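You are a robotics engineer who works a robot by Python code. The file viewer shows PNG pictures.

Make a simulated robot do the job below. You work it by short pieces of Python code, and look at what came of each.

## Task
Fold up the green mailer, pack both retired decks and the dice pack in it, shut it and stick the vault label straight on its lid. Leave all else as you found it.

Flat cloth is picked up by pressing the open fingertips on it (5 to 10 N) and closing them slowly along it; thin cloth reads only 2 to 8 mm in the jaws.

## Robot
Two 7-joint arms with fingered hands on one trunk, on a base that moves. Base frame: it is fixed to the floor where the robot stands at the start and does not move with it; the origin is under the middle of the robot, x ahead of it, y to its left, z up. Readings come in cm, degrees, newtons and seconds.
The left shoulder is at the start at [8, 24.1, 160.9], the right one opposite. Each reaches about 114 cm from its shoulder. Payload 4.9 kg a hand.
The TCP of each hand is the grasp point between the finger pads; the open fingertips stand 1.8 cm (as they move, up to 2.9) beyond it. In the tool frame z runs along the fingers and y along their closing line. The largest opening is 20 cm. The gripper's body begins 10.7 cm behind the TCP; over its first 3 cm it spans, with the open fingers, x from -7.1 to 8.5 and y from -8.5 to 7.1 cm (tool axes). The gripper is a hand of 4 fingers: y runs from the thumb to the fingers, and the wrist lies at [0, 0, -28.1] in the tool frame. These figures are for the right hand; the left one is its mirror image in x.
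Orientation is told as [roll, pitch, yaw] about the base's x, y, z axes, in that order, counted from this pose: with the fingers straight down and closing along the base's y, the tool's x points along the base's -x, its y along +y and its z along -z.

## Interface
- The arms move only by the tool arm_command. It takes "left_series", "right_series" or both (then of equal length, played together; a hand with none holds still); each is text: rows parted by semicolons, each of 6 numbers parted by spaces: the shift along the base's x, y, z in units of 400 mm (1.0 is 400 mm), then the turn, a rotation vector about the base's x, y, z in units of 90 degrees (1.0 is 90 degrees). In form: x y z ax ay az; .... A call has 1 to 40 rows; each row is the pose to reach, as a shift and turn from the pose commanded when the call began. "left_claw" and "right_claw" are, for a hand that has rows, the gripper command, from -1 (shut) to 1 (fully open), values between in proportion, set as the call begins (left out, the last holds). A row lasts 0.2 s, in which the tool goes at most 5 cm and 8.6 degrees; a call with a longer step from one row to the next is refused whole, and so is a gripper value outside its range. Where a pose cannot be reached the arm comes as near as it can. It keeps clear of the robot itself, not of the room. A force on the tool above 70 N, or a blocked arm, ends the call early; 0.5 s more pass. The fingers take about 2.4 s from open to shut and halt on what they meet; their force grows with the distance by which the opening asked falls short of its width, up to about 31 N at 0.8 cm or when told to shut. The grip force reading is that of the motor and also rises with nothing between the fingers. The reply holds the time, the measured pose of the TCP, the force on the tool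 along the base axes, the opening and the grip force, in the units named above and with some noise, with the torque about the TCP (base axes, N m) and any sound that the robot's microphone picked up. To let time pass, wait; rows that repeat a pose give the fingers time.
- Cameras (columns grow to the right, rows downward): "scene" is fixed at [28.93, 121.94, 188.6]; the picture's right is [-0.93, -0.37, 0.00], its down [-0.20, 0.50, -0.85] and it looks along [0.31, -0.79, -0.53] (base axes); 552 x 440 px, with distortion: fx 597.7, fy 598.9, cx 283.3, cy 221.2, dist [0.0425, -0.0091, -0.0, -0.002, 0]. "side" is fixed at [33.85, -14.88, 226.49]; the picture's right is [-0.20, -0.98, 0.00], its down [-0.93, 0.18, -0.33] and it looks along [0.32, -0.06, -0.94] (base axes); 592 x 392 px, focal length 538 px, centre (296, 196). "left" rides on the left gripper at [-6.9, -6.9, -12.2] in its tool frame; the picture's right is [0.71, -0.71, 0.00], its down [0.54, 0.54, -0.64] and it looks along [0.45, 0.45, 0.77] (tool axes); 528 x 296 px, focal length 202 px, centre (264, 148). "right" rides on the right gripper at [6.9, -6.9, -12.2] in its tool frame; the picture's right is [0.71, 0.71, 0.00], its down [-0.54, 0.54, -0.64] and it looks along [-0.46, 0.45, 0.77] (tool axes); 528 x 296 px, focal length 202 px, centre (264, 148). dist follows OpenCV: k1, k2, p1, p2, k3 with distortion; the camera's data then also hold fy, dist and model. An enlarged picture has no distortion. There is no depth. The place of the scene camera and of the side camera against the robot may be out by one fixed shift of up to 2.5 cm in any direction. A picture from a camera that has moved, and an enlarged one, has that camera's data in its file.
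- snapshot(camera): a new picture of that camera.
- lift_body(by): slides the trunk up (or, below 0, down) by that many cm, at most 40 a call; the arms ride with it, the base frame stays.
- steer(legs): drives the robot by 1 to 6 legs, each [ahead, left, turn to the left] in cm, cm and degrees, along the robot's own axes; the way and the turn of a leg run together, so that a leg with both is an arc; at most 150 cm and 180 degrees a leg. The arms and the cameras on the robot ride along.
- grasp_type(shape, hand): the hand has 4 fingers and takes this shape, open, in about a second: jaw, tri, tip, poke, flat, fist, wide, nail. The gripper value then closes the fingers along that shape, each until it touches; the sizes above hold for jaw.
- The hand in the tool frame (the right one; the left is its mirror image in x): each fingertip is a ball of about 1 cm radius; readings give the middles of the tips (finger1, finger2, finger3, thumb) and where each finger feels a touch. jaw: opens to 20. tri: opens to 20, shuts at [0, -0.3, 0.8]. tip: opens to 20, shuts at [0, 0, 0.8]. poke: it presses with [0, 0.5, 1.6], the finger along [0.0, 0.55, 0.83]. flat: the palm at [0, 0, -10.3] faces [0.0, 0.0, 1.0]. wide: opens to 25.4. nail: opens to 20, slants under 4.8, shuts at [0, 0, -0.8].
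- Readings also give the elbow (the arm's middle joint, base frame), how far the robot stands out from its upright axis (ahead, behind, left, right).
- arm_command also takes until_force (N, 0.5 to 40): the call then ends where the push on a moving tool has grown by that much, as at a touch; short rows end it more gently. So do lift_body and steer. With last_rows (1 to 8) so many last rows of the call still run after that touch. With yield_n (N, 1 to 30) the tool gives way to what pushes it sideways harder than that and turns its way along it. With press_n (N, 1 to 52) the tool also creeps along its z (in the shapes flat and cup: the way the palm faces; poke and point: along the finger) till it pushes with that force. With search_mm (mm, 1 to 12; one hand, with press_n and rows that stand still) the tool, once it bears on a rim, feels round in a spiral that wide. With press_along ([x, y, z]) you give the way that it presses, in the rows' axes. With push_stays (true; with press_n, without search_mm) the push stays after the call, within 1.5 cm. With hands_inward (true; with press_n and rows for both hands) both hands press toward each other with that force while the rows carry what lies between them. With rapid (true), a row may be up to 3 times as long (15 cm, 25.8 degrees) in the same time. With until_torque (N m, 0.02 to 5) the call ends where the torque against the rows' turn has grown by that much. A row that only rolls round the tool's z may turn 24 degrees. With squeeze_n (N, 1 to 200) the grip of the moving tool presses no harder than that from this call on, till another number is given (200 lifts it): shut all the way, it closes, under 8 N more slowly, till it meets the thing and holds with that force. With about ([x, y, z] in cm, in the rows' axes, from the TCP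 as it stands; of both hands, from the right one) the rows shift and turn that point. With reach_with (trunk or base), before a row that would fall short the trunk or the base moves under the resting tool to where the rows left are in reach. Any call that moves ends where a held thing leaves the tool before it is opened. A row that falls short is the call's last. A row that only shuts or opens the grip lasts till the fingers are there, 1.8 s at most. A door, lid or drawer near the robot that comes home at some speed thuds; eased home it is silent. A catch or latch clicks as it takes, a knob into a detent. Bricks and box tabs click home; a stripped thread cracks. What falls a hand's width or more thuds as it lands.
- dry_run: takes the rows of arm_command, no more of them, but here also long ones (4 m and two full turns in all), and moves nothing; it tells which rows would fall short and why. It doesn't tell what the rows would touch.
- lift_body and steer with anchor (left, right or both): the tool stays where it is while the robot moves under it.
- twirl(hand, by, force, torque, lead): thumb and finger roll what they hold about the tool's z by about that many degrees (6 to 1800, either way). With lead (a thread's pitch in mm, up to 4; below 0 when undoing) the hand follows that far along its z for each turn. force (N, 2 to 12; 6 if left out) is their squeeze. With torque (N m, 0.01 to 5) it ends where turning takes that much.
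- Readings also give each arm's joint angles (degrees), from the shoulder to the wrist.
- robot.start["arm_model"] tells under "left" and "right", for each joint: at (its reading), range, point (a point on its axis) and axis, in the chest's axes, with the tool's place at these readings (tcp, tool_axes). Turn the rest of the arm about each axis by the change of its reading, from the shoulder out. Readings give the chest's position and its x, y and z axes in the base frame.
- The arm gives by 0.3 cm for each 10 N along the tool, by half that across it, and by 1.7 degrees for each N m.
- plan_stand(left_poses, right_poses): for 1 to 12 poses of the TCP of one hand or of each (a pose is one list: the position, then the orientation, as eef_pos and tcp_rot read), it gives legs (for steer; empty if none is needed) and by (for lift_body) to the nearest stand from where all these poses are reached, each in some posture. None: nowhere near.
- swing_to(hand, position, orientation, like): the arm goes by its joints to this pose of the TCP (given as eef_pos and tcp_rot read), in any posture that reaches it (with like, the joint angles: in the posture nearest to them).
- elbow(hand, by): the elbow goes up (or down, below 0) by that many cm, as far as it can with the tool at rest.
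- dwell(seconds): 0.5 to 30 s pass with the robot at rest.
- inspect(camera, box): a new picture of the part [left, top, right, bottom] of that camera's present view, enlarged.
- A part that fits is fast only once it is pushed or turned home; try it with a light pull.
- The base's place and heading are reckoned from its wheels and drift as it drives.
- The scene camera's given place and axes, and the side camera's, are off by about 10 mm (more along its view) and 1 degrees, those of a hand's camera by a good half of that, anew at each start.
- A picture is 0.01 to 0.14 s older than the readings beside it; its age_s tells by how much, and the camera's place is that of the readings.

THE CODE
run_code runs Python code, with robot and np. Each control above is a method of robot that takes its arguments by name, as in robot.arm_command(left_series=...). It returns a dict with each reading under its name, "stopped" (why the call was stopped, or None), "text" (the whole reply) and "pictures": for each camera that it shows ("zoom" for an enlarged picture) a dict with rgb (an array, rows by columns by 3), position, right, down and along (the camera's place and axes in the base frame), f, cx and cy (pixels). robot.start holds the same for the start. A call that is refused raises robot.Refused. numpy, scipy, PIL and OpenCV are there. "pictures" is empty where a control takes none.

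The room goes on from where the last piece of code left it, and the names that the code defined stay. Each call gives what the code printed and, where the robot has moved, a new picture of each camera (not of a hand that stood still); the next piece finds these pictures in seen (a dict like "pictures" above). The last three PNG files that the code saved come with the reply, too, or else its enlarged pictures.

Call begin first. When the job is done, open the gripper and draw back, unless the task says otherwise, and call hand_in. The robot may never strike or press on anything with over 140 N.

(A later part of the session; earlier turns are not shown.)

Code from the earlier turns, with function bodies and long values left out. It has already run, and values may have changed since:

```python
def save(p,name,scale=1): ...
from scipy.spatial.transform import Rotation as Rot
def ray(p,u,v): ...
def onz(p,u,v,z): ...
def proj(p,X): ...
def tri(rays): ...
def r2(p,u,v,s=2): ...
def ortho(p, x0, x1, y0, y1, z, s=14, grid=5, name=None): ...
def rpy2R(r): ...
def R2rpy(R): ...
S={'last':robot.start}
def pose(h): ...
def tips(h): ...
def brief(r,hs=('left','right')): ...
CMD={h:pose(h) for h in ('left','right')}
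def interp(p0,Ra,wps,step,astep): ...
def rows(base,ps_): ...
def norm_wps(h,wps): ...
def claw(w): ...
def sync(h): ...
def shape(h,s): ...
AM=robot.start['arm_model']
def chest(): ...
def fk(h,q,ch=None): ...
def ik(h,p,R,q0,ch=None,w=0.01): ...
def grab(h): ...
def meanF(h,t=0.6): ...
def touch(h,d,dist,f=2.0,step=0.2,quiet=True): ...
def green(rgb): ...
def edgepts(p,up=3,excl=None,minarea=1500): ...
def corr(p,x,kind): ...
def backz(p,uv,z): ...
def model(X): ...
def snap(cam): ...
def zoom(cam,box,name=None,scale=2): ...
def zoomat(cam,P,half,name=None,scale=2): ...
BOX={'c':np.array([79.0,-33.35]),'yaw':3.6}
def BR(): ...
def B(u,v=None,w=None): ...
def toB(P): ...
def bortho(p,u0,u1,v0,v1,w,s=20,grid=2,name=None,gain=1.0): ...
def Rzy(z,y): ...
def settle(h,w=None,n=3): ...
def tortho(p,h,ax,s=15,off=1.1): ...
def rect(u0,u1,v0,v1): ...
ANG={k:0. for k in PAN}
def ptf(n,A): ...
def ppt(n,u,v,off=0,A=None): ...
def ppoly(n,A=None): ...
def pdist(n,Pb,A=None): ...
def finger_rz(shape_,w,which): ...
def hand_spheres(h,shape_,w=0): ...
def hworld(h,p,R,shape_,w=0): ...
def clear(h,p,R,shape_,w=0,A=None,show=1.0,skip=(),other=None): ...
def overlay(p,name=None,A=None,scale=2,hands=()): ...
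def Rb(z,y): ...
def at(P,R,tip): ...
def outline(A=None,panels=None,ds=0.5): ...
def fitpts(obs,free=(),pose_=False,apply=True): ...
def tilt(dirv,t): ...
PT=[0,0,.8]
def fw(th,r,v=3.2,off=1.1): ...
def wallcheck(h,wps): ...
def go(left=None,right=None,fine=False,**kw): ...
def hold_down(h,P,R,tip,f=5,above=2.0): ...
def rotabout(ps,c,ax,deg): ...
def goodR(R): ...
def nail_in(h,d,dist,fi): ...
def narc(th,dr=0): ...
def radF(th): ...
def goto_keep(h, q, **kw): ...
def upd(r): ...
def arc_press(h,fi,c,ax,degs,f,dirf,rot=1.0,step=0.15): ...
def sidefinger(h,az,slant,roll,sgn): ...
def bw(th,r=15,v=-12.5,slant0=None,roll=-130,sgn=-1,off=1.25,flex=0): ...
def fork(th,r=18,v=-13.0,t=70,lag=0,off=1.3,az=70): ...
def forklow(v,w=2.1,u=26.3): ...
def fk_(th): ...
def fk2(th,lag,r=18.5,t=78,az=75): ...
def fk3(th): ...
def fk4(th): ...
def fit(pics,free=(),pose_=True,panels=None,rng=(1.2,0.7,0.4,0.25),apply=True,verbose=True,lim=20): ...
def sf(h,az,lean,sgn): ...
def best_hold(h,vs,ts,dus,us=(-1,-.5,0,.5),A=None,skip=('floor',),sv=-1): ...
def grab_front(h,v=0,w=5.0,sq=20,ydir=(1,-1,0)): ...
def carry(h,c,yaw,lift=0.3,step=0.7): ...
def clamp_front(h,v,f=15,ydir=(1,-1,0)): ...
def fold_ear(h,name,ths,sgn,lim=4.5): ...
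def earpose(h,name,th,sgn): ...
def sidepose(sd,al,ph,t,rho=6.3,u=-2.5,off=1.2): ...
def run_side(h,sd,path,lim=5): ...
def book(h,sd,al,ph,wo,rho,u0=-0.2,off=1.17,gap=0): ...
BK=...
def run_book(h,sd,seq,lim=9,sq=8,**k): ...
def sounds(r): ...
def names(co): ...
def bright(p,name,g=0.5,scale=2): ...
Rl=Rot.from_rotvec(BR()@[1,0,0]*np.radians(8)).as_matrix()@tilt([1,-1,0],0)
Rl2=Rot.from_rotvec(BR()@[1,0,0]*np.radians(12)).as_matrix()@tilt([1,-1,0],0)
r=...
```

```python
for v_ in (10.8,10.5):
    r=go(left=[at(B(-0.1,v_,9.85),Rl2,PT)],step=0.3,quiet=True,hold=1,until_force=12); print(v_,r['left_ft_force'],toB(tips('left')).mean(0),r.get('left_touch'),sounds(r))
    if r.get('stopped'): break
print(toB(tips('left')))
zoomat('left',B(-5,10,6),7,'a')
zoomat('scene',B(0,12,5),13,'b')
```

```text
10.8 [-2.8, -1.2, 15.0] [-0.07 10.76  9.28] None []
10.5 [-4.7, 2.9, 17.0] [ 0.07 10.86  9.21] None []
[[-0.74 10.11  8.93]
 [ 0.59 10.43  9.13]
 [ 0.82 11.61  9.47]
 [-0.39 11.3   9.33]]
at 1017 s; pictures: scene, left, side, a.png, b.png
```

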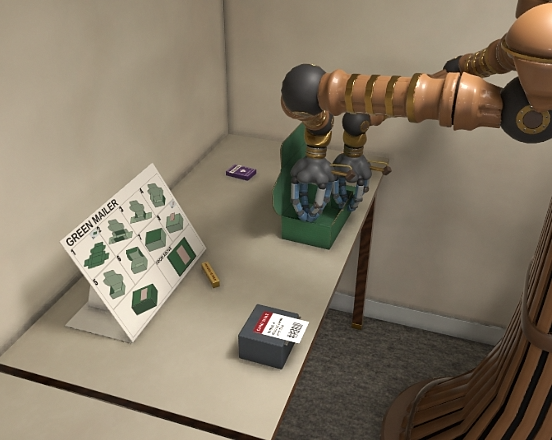

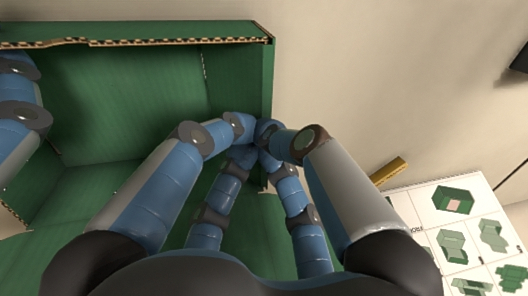

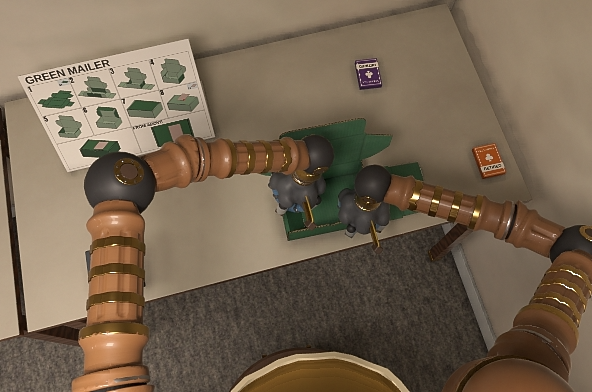

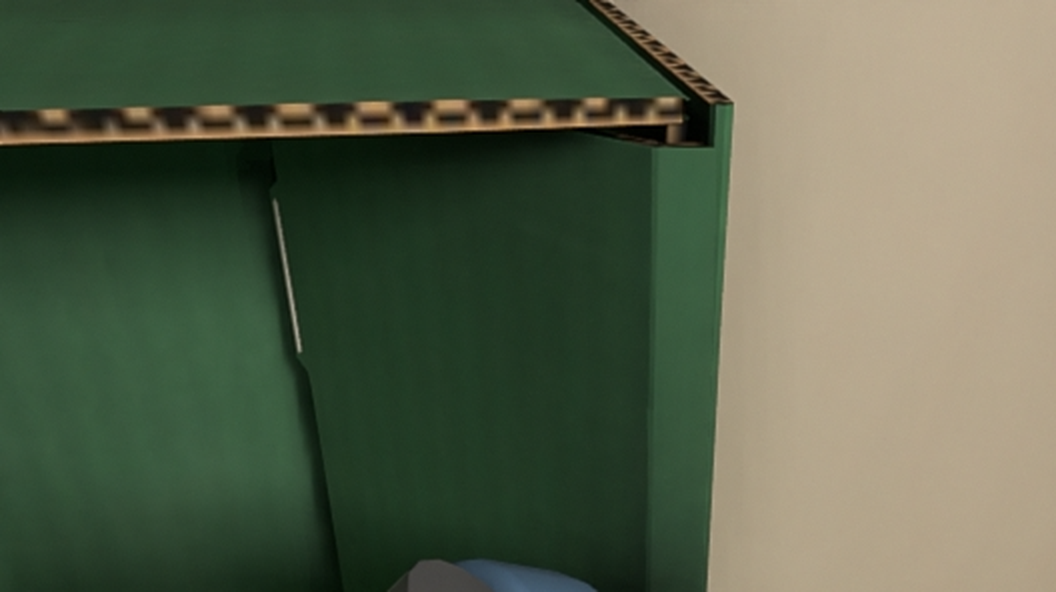

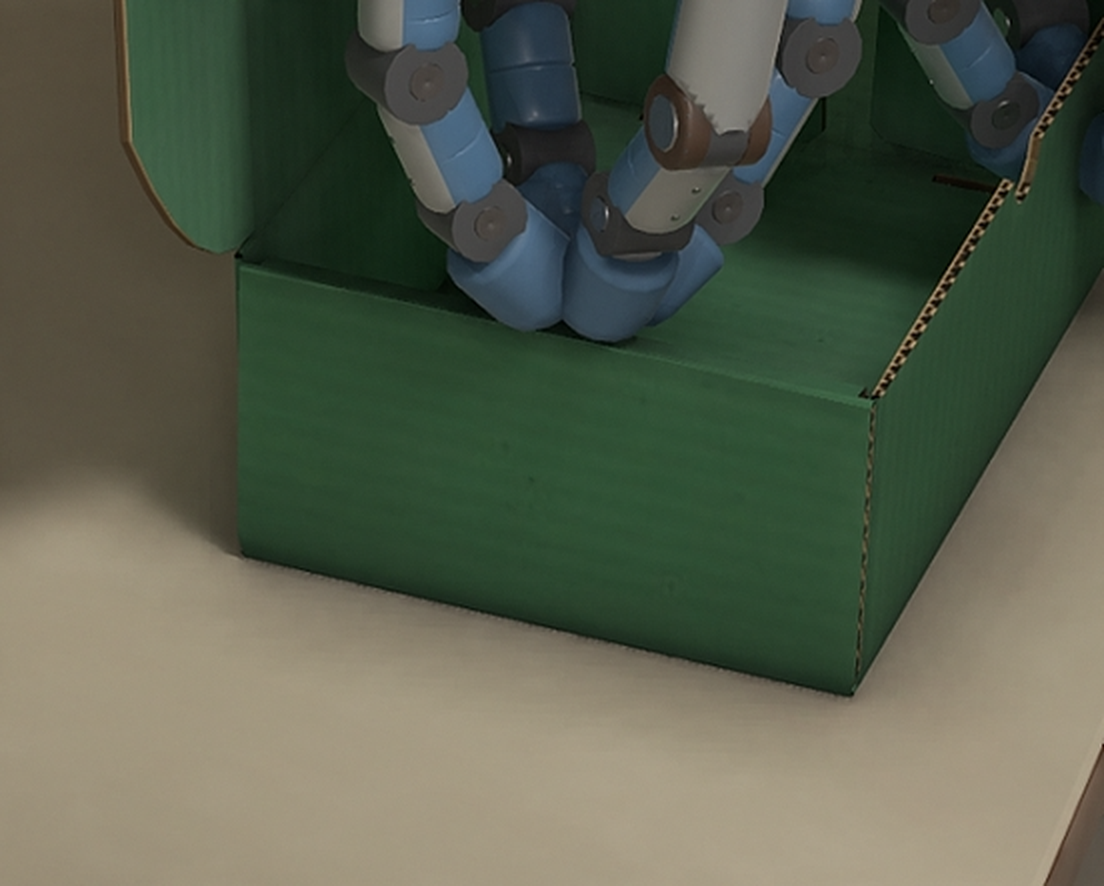

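```python
r=go(left=[at(B(-0.1,10.7,10.6),Rl2,PT),at(B(-0.1,10.9,13),Rl2,PT)],step=0.6,quiet=True,hold=1); print(r['left_ft_force'])
sync('left')
ANG.update(sideL=85,spL=70,inL=50,back=87)
ps=[snap('left'),zoomat('scene',B(0,10,6),16),zoomat('side',B(0,10,6),16)]
overlay(ps[0],'a'); overlay(ps[1],'b')
for b in [(85,120,5,6),(88,130,4.5,6),(90,141,4,6)]:
    q,w,A,t=book('left','L',*b,gap=0.8); print(b,toB(q[0]),w,t)
```

```text
[-0.1, -0.6, -0.2]
(85, 120, 5, 6) [-0.2  10.31  7.21] 10.68722864544702 19.43308347998665
(88, 130, 4.5, 6) [-0.2  10.02  6.32] 10.094493913442692 13.017662724169803
(90, 141, 4, 6) [-0.2  10.02  5.45] 9.207884295651784 7.276945822155172
at 1019 s; pictures: scene, left, side, a.png, b.png
```

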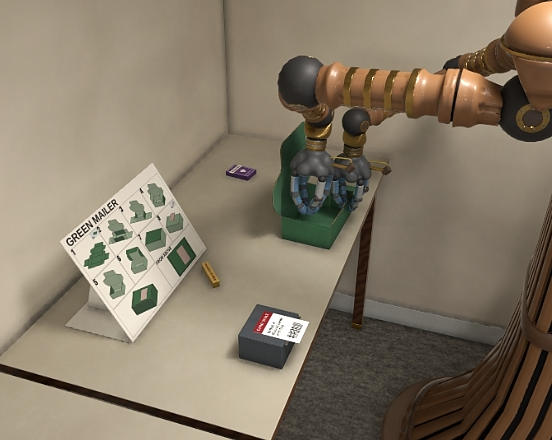

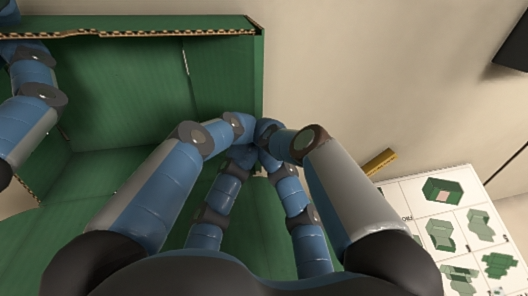

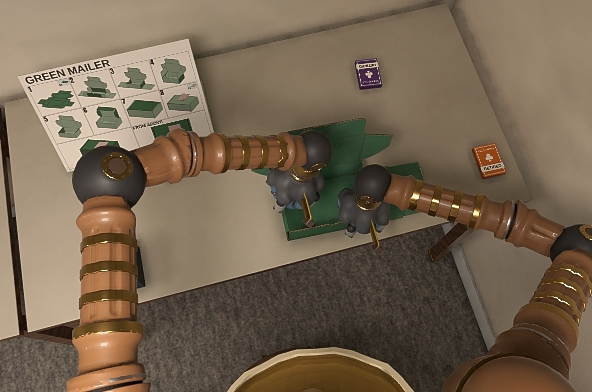

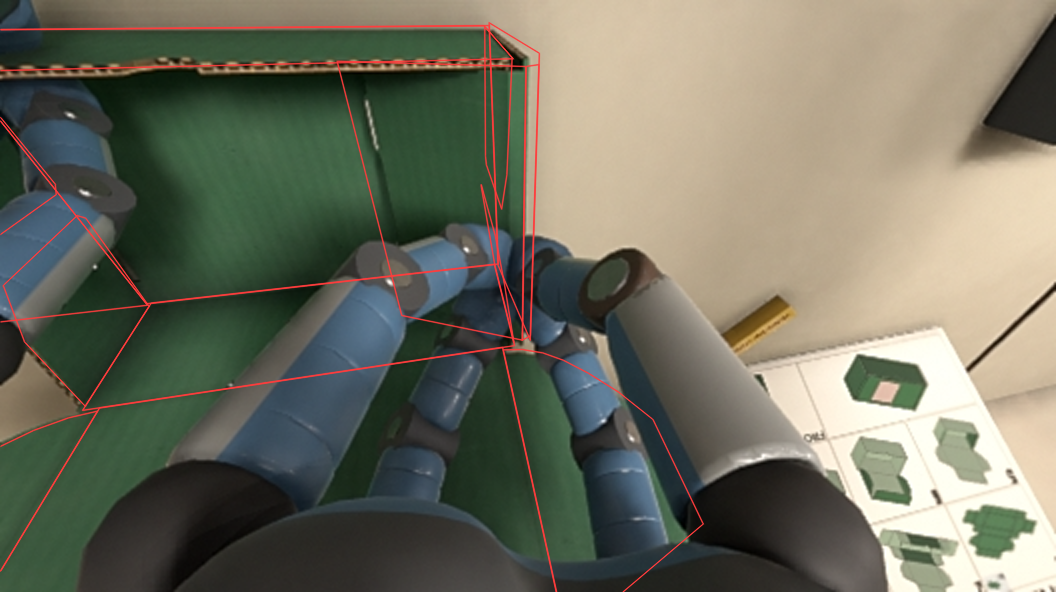

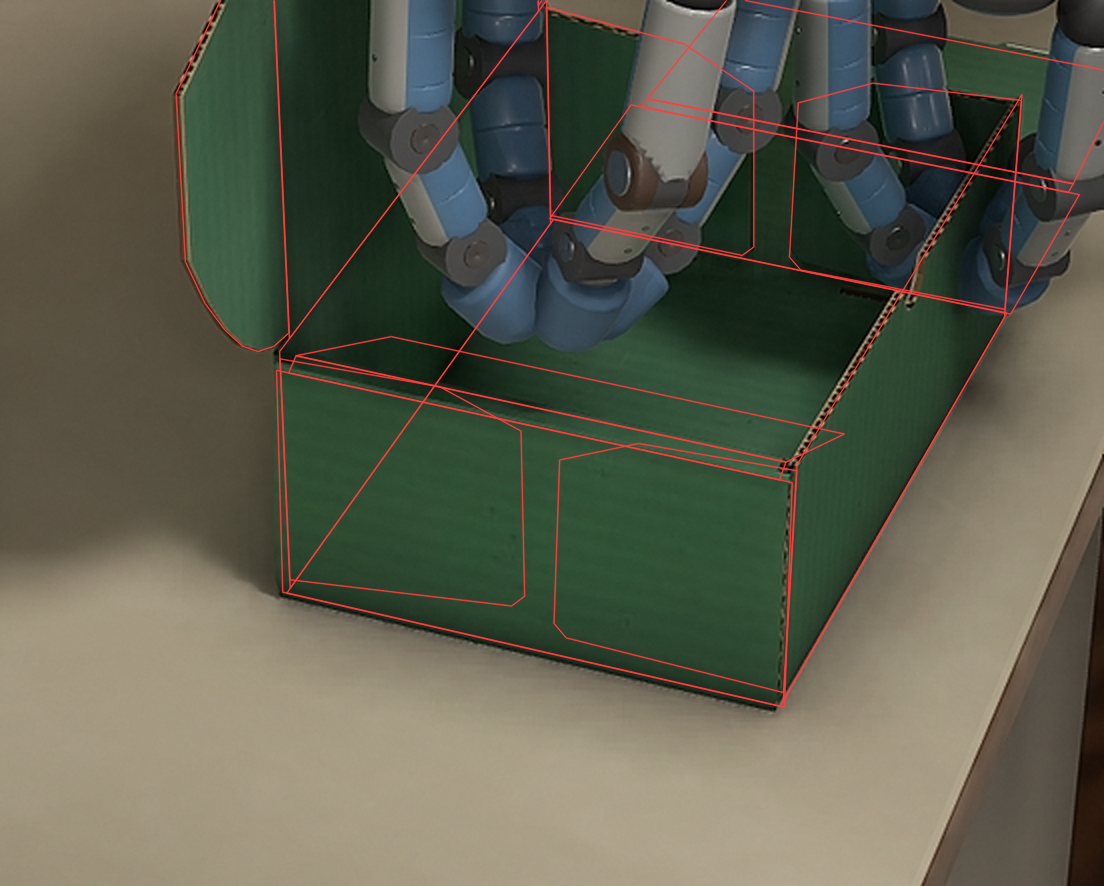

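```python
def run_book(h,sd,seq,lim=9,sq=8,**k):
    for b in seq:
        q,w,A,t=book(h,sd,*b,**k)
        r=go(**{h:[q],h[0]+'w':max(w,0)},step=0.5,astep=3,until_force=lim,squeeze_n=sq,quiet=True,hold=1)
        F=BR().T@meanF(h,0.6); t_=S['last'].get(h+'_touch'); print(b,'w %.1f/%.1f'%(w,S['last'][h+'_gripper_width']),'gf',S['last'][h+'_finger_force'],F,t_ and [int(bool(x)) for x in t_],sounds(r),sounds(S['last']))
        if r.get('stopped') or np.linalg.norm(F)>lim: return False
    return True
q,w,A,t=book('left','L',88,128,4.5,6,gap=0.8)
qa=(q[0]-q[1][:,2]*7.5,q[1])
r=go(left=[qa],lw=w,quiet=True,fine=True); settle('left',w)
print(toB(tips('left')))
r=go(left=[q],step=0.8,until_force=5,quiet=True,fine=True); print(r.get('stopped'),r['left_ft_force'],r.get('left_touch'))
assert not r.get('stopped')
ok=run_book('left','L',BK[6:]); print(ok)
zoomat('left',B(-7.5,11.4,8.2),2.5,'a')
```

```text
[[-4.52  7.35 14.11]
 [ 4.13  7.34 14.01]
 [ 4.06 15.73 11.93]
 [-4.61 15.69 11.97]]
None [-0.4, -0.2, 0.0] None
(90, 130, 4.5, 6) w 8.1/7.6 gf 1.4 [ 0.46  4.53 -0.1 ] [0, 0, 1, 1] [] []
(90, 141, 4, 6) w 7.1/7.1 gf 0.8 [0.36 5.51 3.35] [0, 0, 1, 1] [] []
(90, 151, 3.5, 6) w 6.1/5.8 gf 1.6 [0.46 5.7  2.4 ] [0, 0, 1, 1] [] []
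(90, 160, 3, 6) w 5.0/4.8 gf 2.7 [-0.46  5.94  2.92] [0, 0, 1, 1] [] []
(90, 168, 2.7, 6) w 3.9/4.7 gf 8.2 [0.06 1.97 5.18] [1, 1, 1, 1] [] []
(90, 175, 2.4, 6) w 2.9/4.7 gf 7.7 [ 0.18 -1.67  7.52] [1, 1, 1, 1] [] []
(90, 180, 2.3, 6) w 2.2/4.7 gf 8.2 [ 0.63 -5.25  8.08] [1, 1, 1, 1] [] []
False
at 1039 s; pictures: scene, left, side, a.png
```

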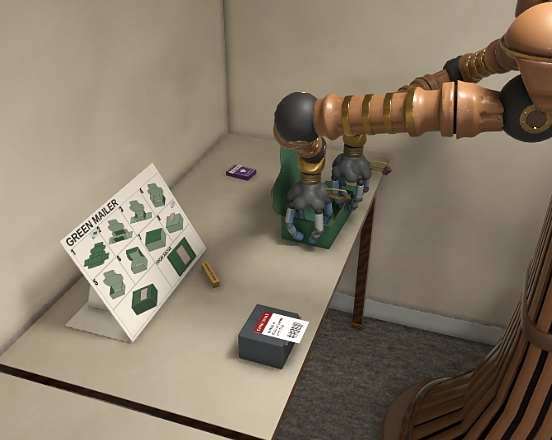

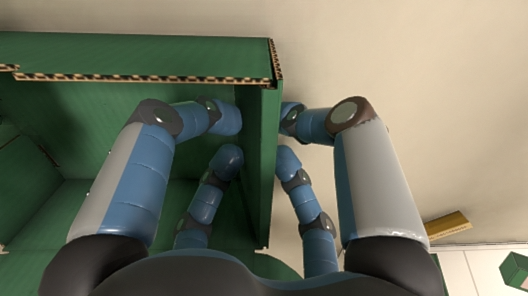

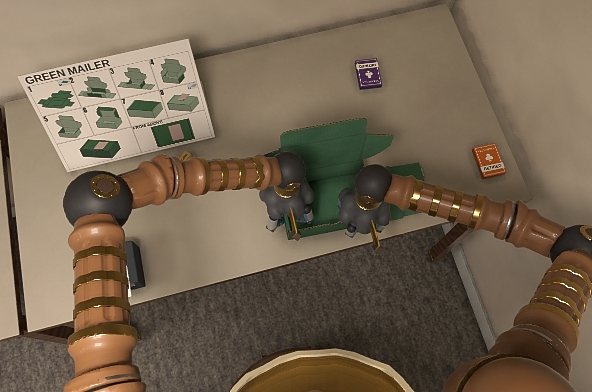

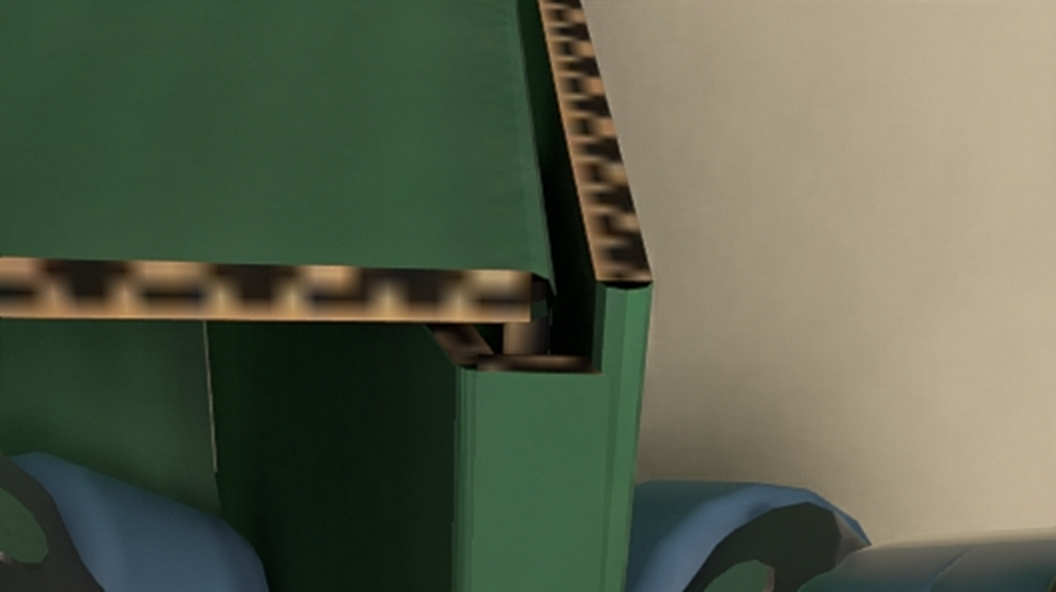

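```python
print(toB(CMD['left'][0]),toB(pose('left')[0]),toB(tips('left')))
p_,R_=CMD['left']
r=go(left=[p_+[0,-0.25,0.45]],step=0.3,quiet=True,hold=2,squeeze_n=8); print(sounds(r),meanF('left',0.6),S['last']['left_gripper_width'])
for sq in (12,18,25):
    r=go(left=[(None,None)],lw=0,quiet=True,hold=4,squeeze_n=sq); print(sq,sounds(r),r['left_ft_force'],r['left_gripper_width'],r['left_finger_force'])
    if sounds(r) or r['left_gripper_width']<3.1: break
print(toB(tips('left')))
zoomat('left',B(-7.5,11.4,8.2),2.5,'a')
```

```text
[-0.2  11.55  3.21] [-0.18 11.06  3.8 ] [[-1.85  9.01  3.27]
 [ 1.59  8.87  3.28]
 [ 1.66 12.88  3.38]
 [-2.13 12.92  3.31]]
[] [ 0.41 -2.52  1.15] 4.61
12 [] [0.7, -2.5, 1.8] 4.55 12.6
18 [] [-0.1, 1.4, 0.7] 4.44 18.1
25 ['heard: click, click'] [0.7, 4.7, -0.3] 3.68 25.1
[[-1.04 10.33  3.53]
 [ 0.68 10.1   3.69]
 [ 0.75 12.54  3.59]
 [-1.33 12.6   3.39]]
at 1044 s; pictures: scene, left, side, a.png
```

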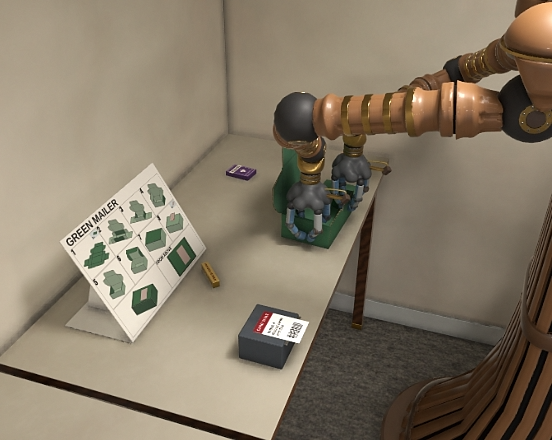

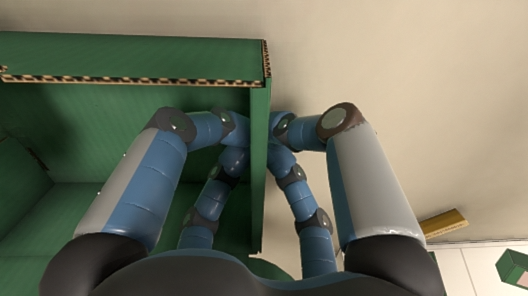

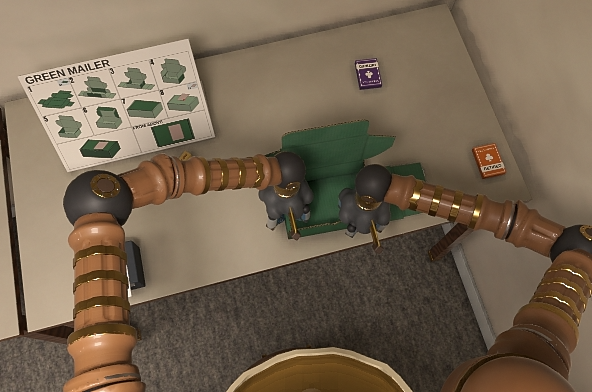

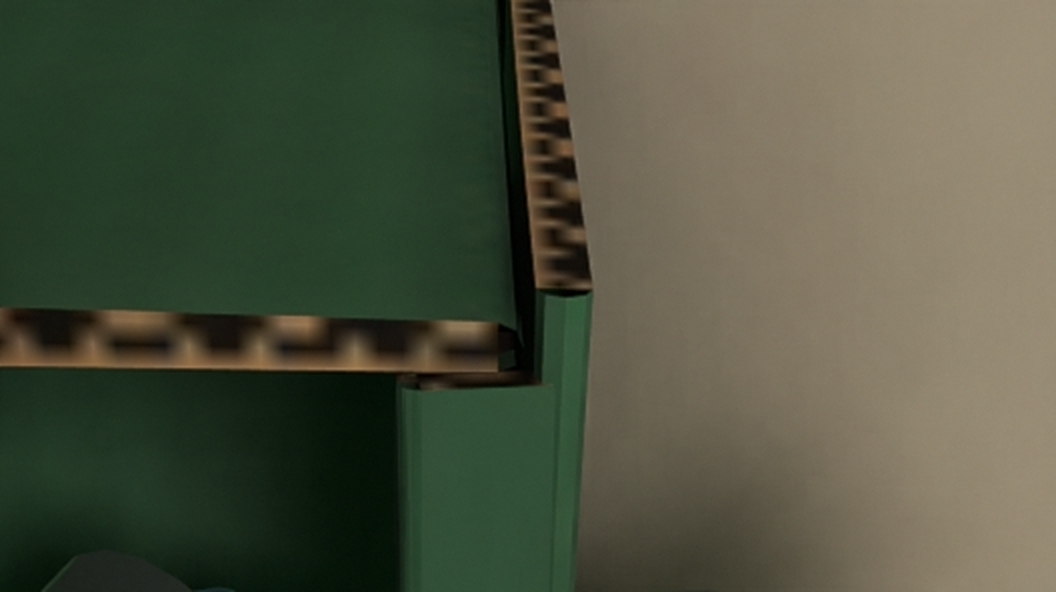

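```python
r=go(left=[(None,None)],lw=6.0,quiet=True,hold=4); print(sounds(r)); r=settle('left',6.0); print(sounds(r),r.get('left_touch'),meanF('left',0.6))
ANG.update(sideL=90,spL=90,inL=90,efL=90,ebL=90)
r=go(left=[at(B(-0.2,11.4,3.6),tilt([1,-1,0],0),PT),at(B(-0.8,11.4,14),tilt([1,-1,0],0),PT)],step=1.2,until_force=6,quiet=True); print(sounds(r),r.get('stopped'))
r=go(left=[B(-6,20,19)],quiet=True)
ps=[snap('left'),snap('right'),zoomat('scene',B(0,0,8),28),zoomat('side',B(3,0,8),32)]
fit(ps,free=['front','back','lid','tuck'])
overlay(ps[2],'a'); overlay(ps[3],'b'); overlay(ps[0],'c')
```

```text
[]
[] None [-0.03 -0.2   0.13]
[] None
fit c [ 77.4  -31.91] yaw -0.54 {'front': 89.6, 'back': 87.4, 'lid': 1.0, 'tuck': -1.5} n 1494 med 0.098 {'sideL': 145, 'inR': 88, 'spR': 14, 'lid': 26, 'tuck': 99, 'flapR': 60, 'flapL': 84, 'spL': 39, 'sideR': 49, 'efR': 16, 'ebL': 70, 'ebR': 47, 'efL': 71, 'back': 61, 'front': 312, 'floor': 228, 'inL': 85}
at 1055 s; pictures: scene, left, side, a.png, b.png, c.png
```

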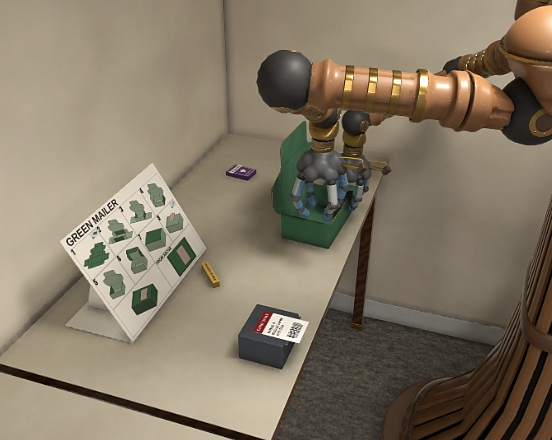

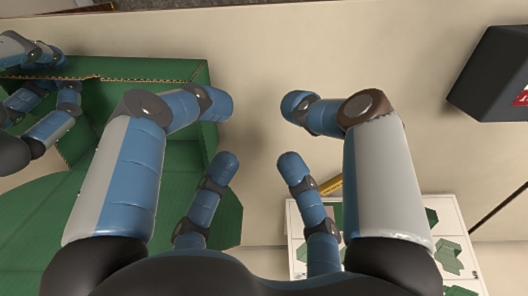

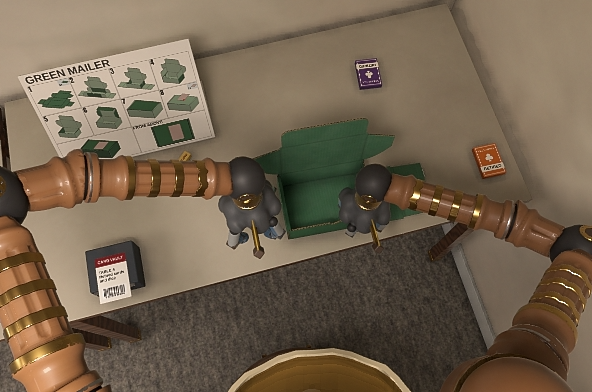

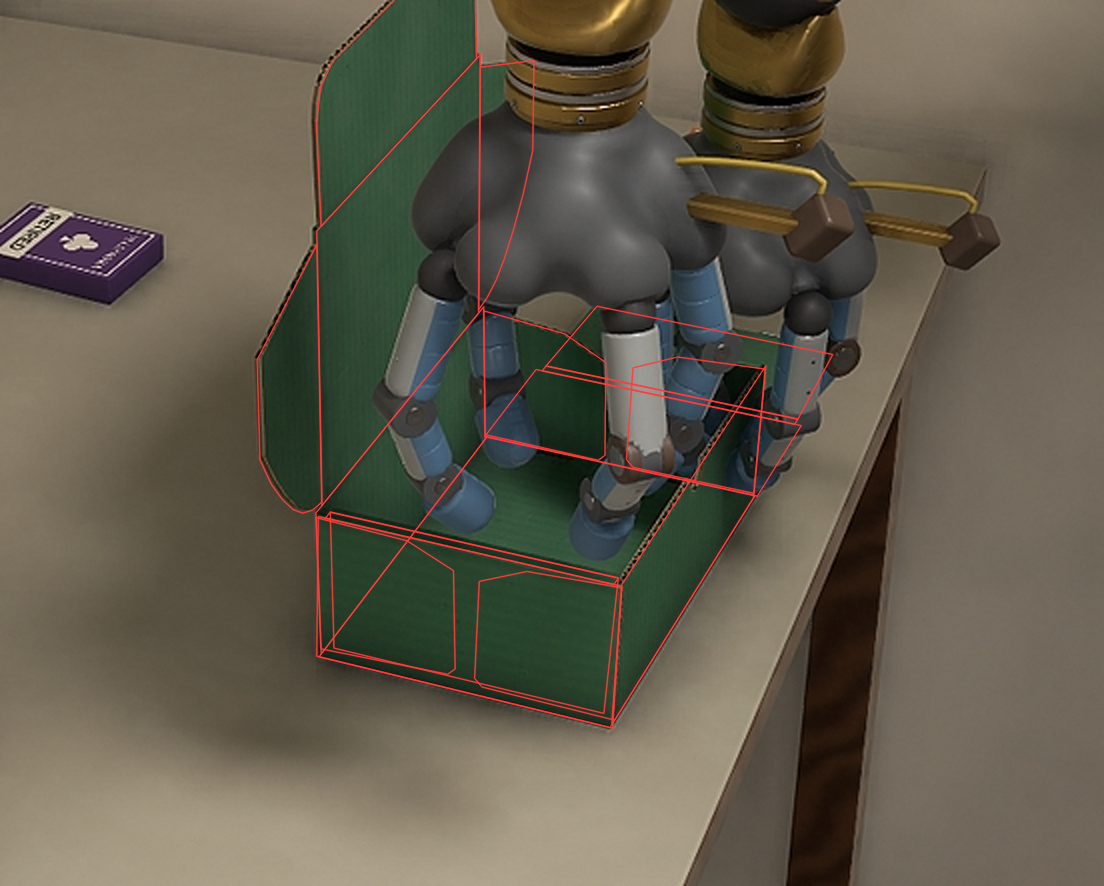

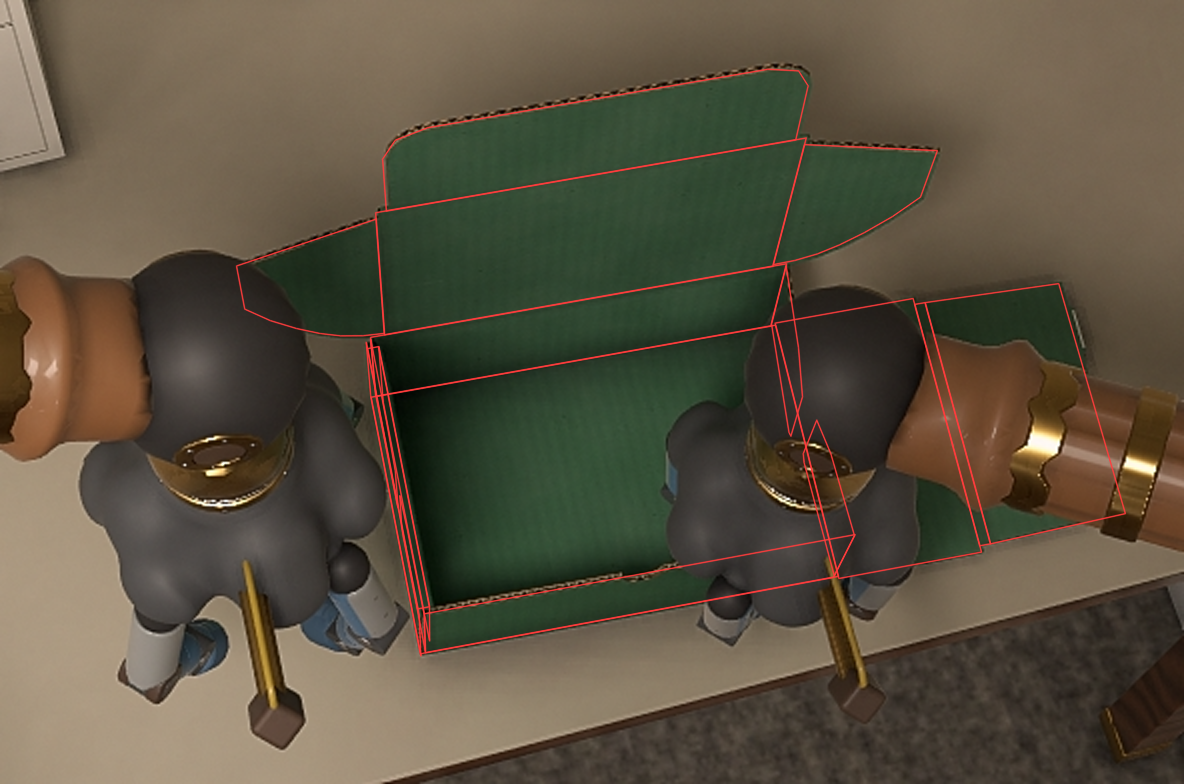

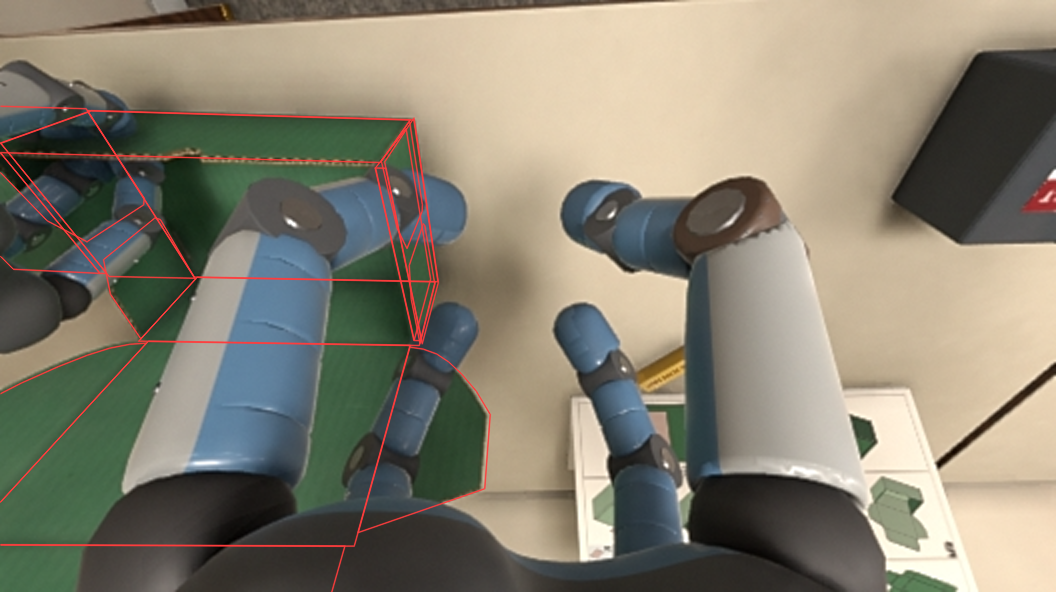

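```python
SP=[(3,0,47),(13,8,46),(19,14,45),(28,18,43),(38,20,41),(48,20,39),(58,20,38),(68,20,36),(78,20,36),(86,20,36),(90,24,36),(90,45,36),(90,75,36),(90,103,36)]
c_now=BOX['c'].copy()
for dy in (0,7):
    BOX['c']=c_now+[0,dy]
    q=S['last']['right_joint angles']
    for al,ph,t in SP[::2]:
        ps,A=sidepose('R',al,ph,t); q,e,el=ik('right',*ps,q)
        P,r_,_=hworld('right',*ps,'poke')
        print(dy,al,ph,ps[0].round(1),'err %.2f'%e,q.round(0),el.round(0),'ymin %.1f'%(P[:,1]-r_).min(),clear('right',*ps,'poke',A=A,show=0.5))
BOX['c']=c_now
print(AM['right']['range'])
for v_ in (4.5,5.5,6.6):
    print(v_,clear('left',B(-7.7,v_,5.8),tilt((1,-1,0),0),'jaw',5,show=1.0))
for b in BK[::3]:
    ps,w,A,t=book('right','R',*b)
    print(b,round(t),clear('right',*ps,'jaw',w,A,show=0.5,other=('left',B(-7.7,5.5,5.8),tilt((1,-1,0),0),'jaw',0.8)))
```

```text
0 3 0 [ 74.6 -59.5  84.3] err 0.07 [  74.   47.  -82.   59.   95.  -88. -109.] [ 37. -69. 117.] ymin -85.0 [(-1.4, 'table', 'f3.tip'), (-0.3, 'inR', 'f3.2'), (0.3, 'inR', 'f2.2')]
0 19 14 [ 74.7 -58.6  90.1] err 0.01 [  78.   49.  -83.   71.   94.  -90. -100.] [ 35. -70. 118.] ymin -83.4 [(-0.0, 'inR', 'f3.tip')]
0 38 20 [ 74.7 -55.5  95. ] err 0.01 [ 81.  50. -84.  84.  91. -90. -89.] [ 33. -71. 118.] ymin -78.9 [(-0.0, 'inR', 'f3.tip')]
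0 58 20 [ 74.7 -51.3  98.2] err 0.00 [ 81.  51. -85.  93.  88. -89. -79.] [ 33. -72. 119.] ymin -73.6 [(-0.0, 'inR', 'f3.tip')]
0 78 20 [ 74.8 -46.3  99.8] err 0.00 [ 79.  50. -86. 100.  86. -88. -71.] [ 34. -71. 118.] ymin -67.7 [(-0.1, 'flapR', 'f2.1'), (-0.0, 'inR', 'f3.tip')]
0 90 24 [ 74.8 -42.6  99.8] err 0.00 [ 78.  49. -87. 103.  84. -87. -67.] [ 35. -70. 118.] ymin -64.1 [(-0.0, 'inR', 'f3.tip'), (0.1, 'flapR', 'f2.1')]
0 90 75 [ 74.8 -38.1  96.3] err 0.00 [ 76.  46. -90. 102.  80. -84. -66.] [ 36. -68. 116.] ymin -59.5 [(-0.1, 'inR', 'f3.tip'), (0.2, 'lid', 'f2.1')]
7 3 0 [ 74.6 -52.5  84.3] err 0.05 [  77.   44.  -87.   70.   93.  -84. -101.] [ 35. -67. 115.] ymin -78.0 [(-1.4, 'table', 'f3.tip'), (-0.3, 'inR', 'f3.2'), (0.3, 'inR', 'f2.2')]
7 19 14 [ 74.7 -51.6  90.1] err 0.01 [ 80.  47. -87.  80.  92. -86. -92.] [ 34. -69. 116.] ymin -76.4 [(-0.0, 'inR', 'f3.tip')]
7 38 20 [ 74.7 -48.5  95. ] err 0.01 [ 81.  48. -88.  91.  89. -86. -81.] [ 33. -70. 117.] ymin -71.9 [(-0.0, 'inR', 'f3.tip')]
7 58 20 [ 74.7 -44.3  98.2] err 0.00 [ 79.  50. -88.  99.  86. -85. -72.] [ 34. -70. 118.] ymin -66.6 [(-0.0, 'inR', 'f3.tip')]
7 78 20 [ 74.8 -39.3  99.8] err 0.00 [ 76.  49. -89. 105.  83. -84. -64.] [ 36. -70. 118.] ymin -60.7 [(-0.1, 'flapR', 'f2.1'), (-0.0, 'inR', 'f3.tip')]
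7 90 24 [ 74.8 -35.6  99.8] err 0.00 [ 74.  48. -89. 106.  81. -83. -60.] [ 37. -69. 117.] ymin -57.1 [(-0.0, 'inR', 'f3.tip'), (0.1, 'flapR', 'f2.1')]
7 90 75 [ 74.8 -31.1  96.3] err 0.00 [ 71.  45. -92. 105.  77. -80. -58.] [ 38. -66. 115.] ymin -52.5 [(-0.1, 'inR', 'f3.tip'), (0.2, 'lid', 'f2.1')]
[[-107.0, 107.0], [-66.0, 124.0], [-147.0, 147.0], [2.0, 147.0], [-164.0, 164.0], [-115.0, 115.0], [-172.0, 172.0]]
4.5 [(0.9, 'inL', 'f2.1'), (0.9, 'spL', 'f2.1')]
5.5 [(-0.1, 'inL', 'f2.1'), (-0.1, 'spL', 'f2.1'), (0.5, 'efL', 'f2.1'), (0.5, 'sideL', 'f2.1')]
6.6 [(-0.9, 'inL', 'f2.1'), (-0.9, 'spL', 'f2.1'), (-0.5, 'efL', 'f2.1'), (-0.5, 'sideL', 'f2.1')]
(68, 66, 6, 6) 66 [(-0.1, 'inR', 'f0.tip'), (-0.1, 'inR', 'f1.tip'), (-0.1, 'sideR', 'f2.tip'), (-0.1, 'sideR', 'f3.tip'), (0.5, 'flapR', 'f1.1')]
(90, 92, 5.8, 6) 26 [(-0.1, 'inR', 'f0.tip'), (-0.1, 'inR', 'f1.tip'), (-0.1, 'sideR', 'f2.tip'), (-0.1, 'sideR', 'f3.tip'), (0.3, 'efR', 'f3.tip')]
(90, 130, 4.5, 6) 8 [(-0.1, 'inR', 'f0.tip'), (-0.1, 'inR', 'f1.tip'), (-0.1, 'sideR', 'f2.tip'), (-0.1, 'sideR', 'f3.tip'), (0.3, 'efR', 'f3.tip')]
(90, 160, 3, 6) 1 [(-0.1, 'inR', 'f0.tip'), (-0.1, 'inR', 'f1.tip'), (-0.1, 'sideR', 'f2.tip'), (-0.1, 'sideR', 'f3.tip'), (0.3, 'efR', 'f3.tip')]
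(90, 180, 2.3, 6) -2 [(-0.3, 'ebR', 'f1.tip'), (-0.1, 'inR', 'f0.tip'), (-0.1, 'inR', 'f1.tip'), (-0.1, 'sideR', 'f2.tip'), (-0.1, 'sideR', 'f3.tip'), (0.2, 'efR', 'f0.tip'), (0.3, 'efR', 'f3.tip')]
at 1055 s; pictures: none, as the robot has not moved
```

```python
sync('right')
r=go(right=[(None,None)],rw=5,hold=4,quiet=True); r=settle('right',5); sync('right'); print(r['right_ft_force'])
p_=toB(CMD['right'][0])
r=go(right=[B(p_[0],p_[1],14),B(-10,-22,20)],until_force=6,step=1.5,quiet=True); assert not r.get('stopped')
ps=[snap('left'),snap('right'),zoomat('scene',B(0,0,8),28),zoomat('side',B(3,-5,8),32)]
fit(ps,free=['front','back','lid','efR','ebR'])
overlay(ps[3],'b'); overlay(ps[1],'c')
r=clamp_front('left',4.5,f=15,ydir=(1,-1,0))
```

```text
[0.1, 0.6, -0.5]
fit c [ 77.31 -31.91] yaw -0.84 {'front': 89.9, 'back': 87.1, 'lid': 1.0, 'efR': 81.3, 'ebR': 95.6} n 1763 med 0.090 {'sideL': 160, 'inR': 116, 'spR': 13, 'lid': 24, 'tuck': 99, 'flapR': 84, 'flapL': 79, 'spL': 48, 'sideR': 112, 'efR': 44, 'ebL': 64, 'ebR': 95, 'efL': 75, 'back': 51, 'front': 360, 'floor': 254, 'inL': 85}
L [ 69.7  -27.47  89.71] [  -0.4   -0.4 -136. ] F [0.7, 0.6, 0.0] w 0.49 gf 29.7 el [ 68.   8. 139.]
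    left_mean force: [-0.12, 0.09, 0.13] | left_touch: [[-0.52, 0.08, 0.78], [-0.07, 0.73, 0.73], [0.6, 0.02, 0.73], [0.24, -0.44, 0.76]] | right_mean force: [-0.04, -0.01, 0.0] | left joints allow a turn about the tool's z of: [220.0, -160.0]
L [ 69.81 -27.64  89.64] [  -0.2   -0.3 -135.9] F [-0.6, 0.9, 14.4] w 0.52 gf 30.1 el [ 68.   8. 139.]
    left_mean force: [-0.22, 1.28, 13.37] | left_still pressing with: 15 | left_touch: [[-0.46, 0.11, 0.85], [-0.05, 0.73, 0.72], [0.6, -0.02, 0.67], [0.2, -0.59, 0.62]] | right_mean force: [-0.1, -0.34, 0.22] | left joints allow a turn about the tool's z of: [220.0, -160.0]
at 1085 s; pictures: scene, right, left, side, b.png, c.png
```

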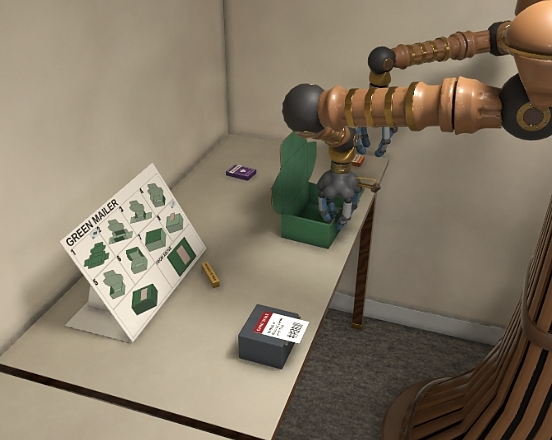

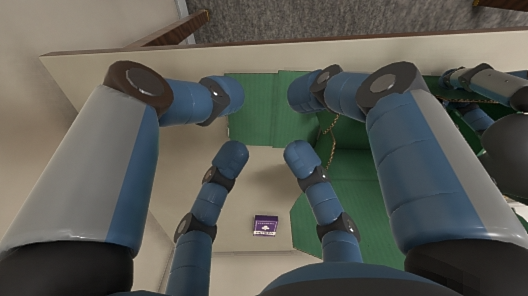

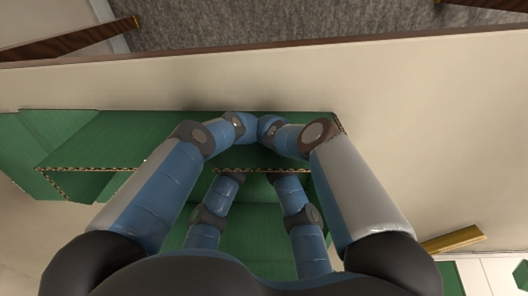

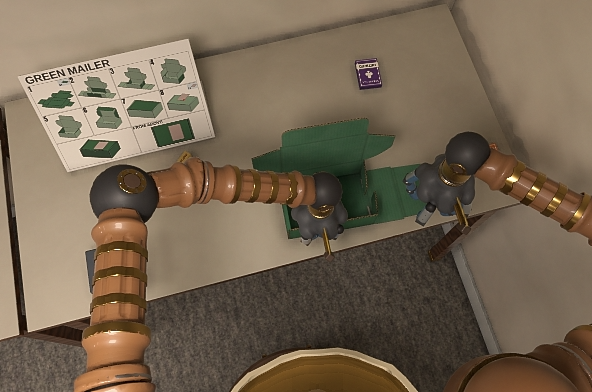

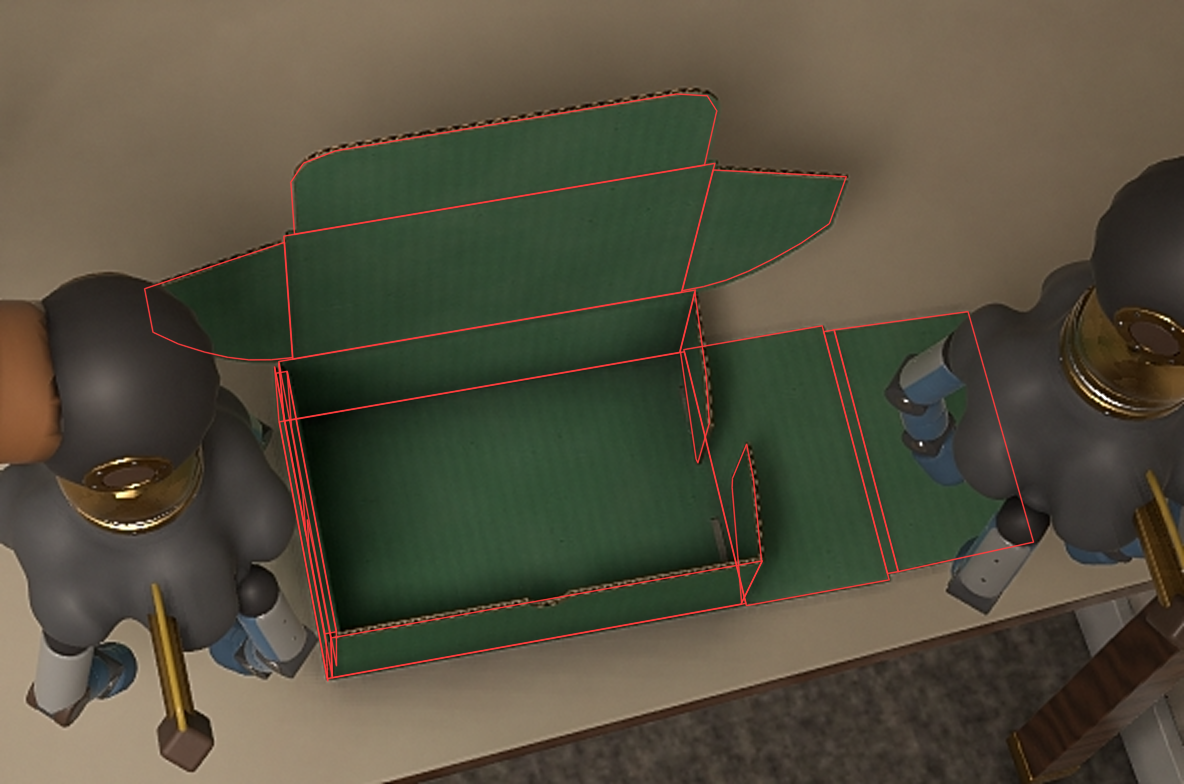

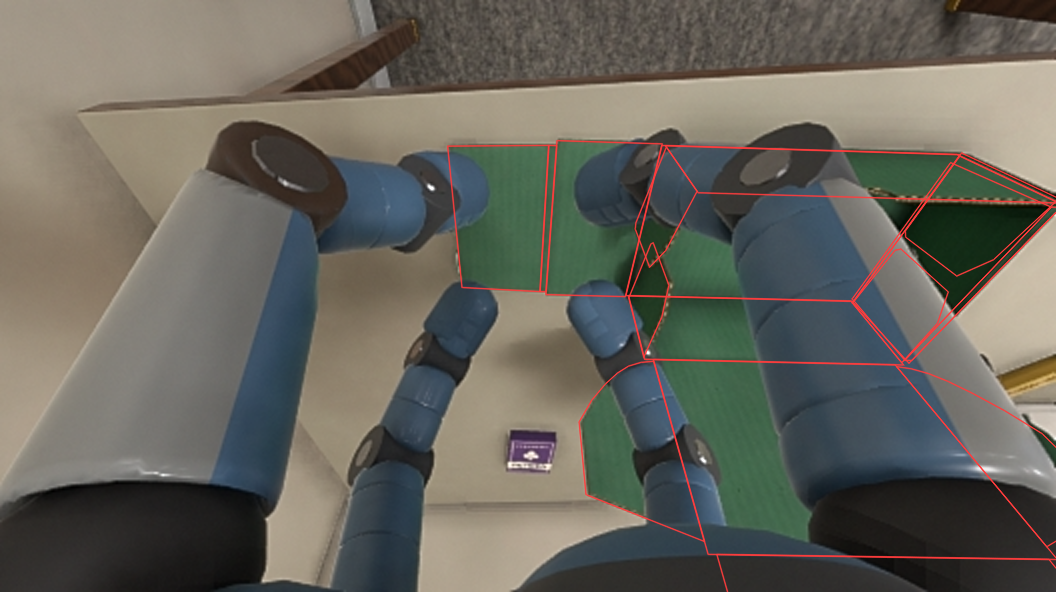

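```python
ps=[snap('left'),snap('right'),zoomat('side',B(0,-11,4),14,'a')]
fit(ps,free=['front','back','efR','ebR']); overlay(ps[2],'a')
```

```text
fit c [ 77.35 -31.93] yaw -0.97 {'front': 89.9, 'back': 87.8, 'efR': 79.8, 'ebR': 94.7} n 507 med 0.072 {'spR': 10, 'flapR': 26, 'spL': 8, 'sideR': 81, 'inL': 9, 'efR': 38, 'ebR': 48, 'floor': 63, 'efL': 10, 'back': 9, 'front': 111, 'sideL': 8, 'inR': 86}
at 1085 s; pictures: a.png
```

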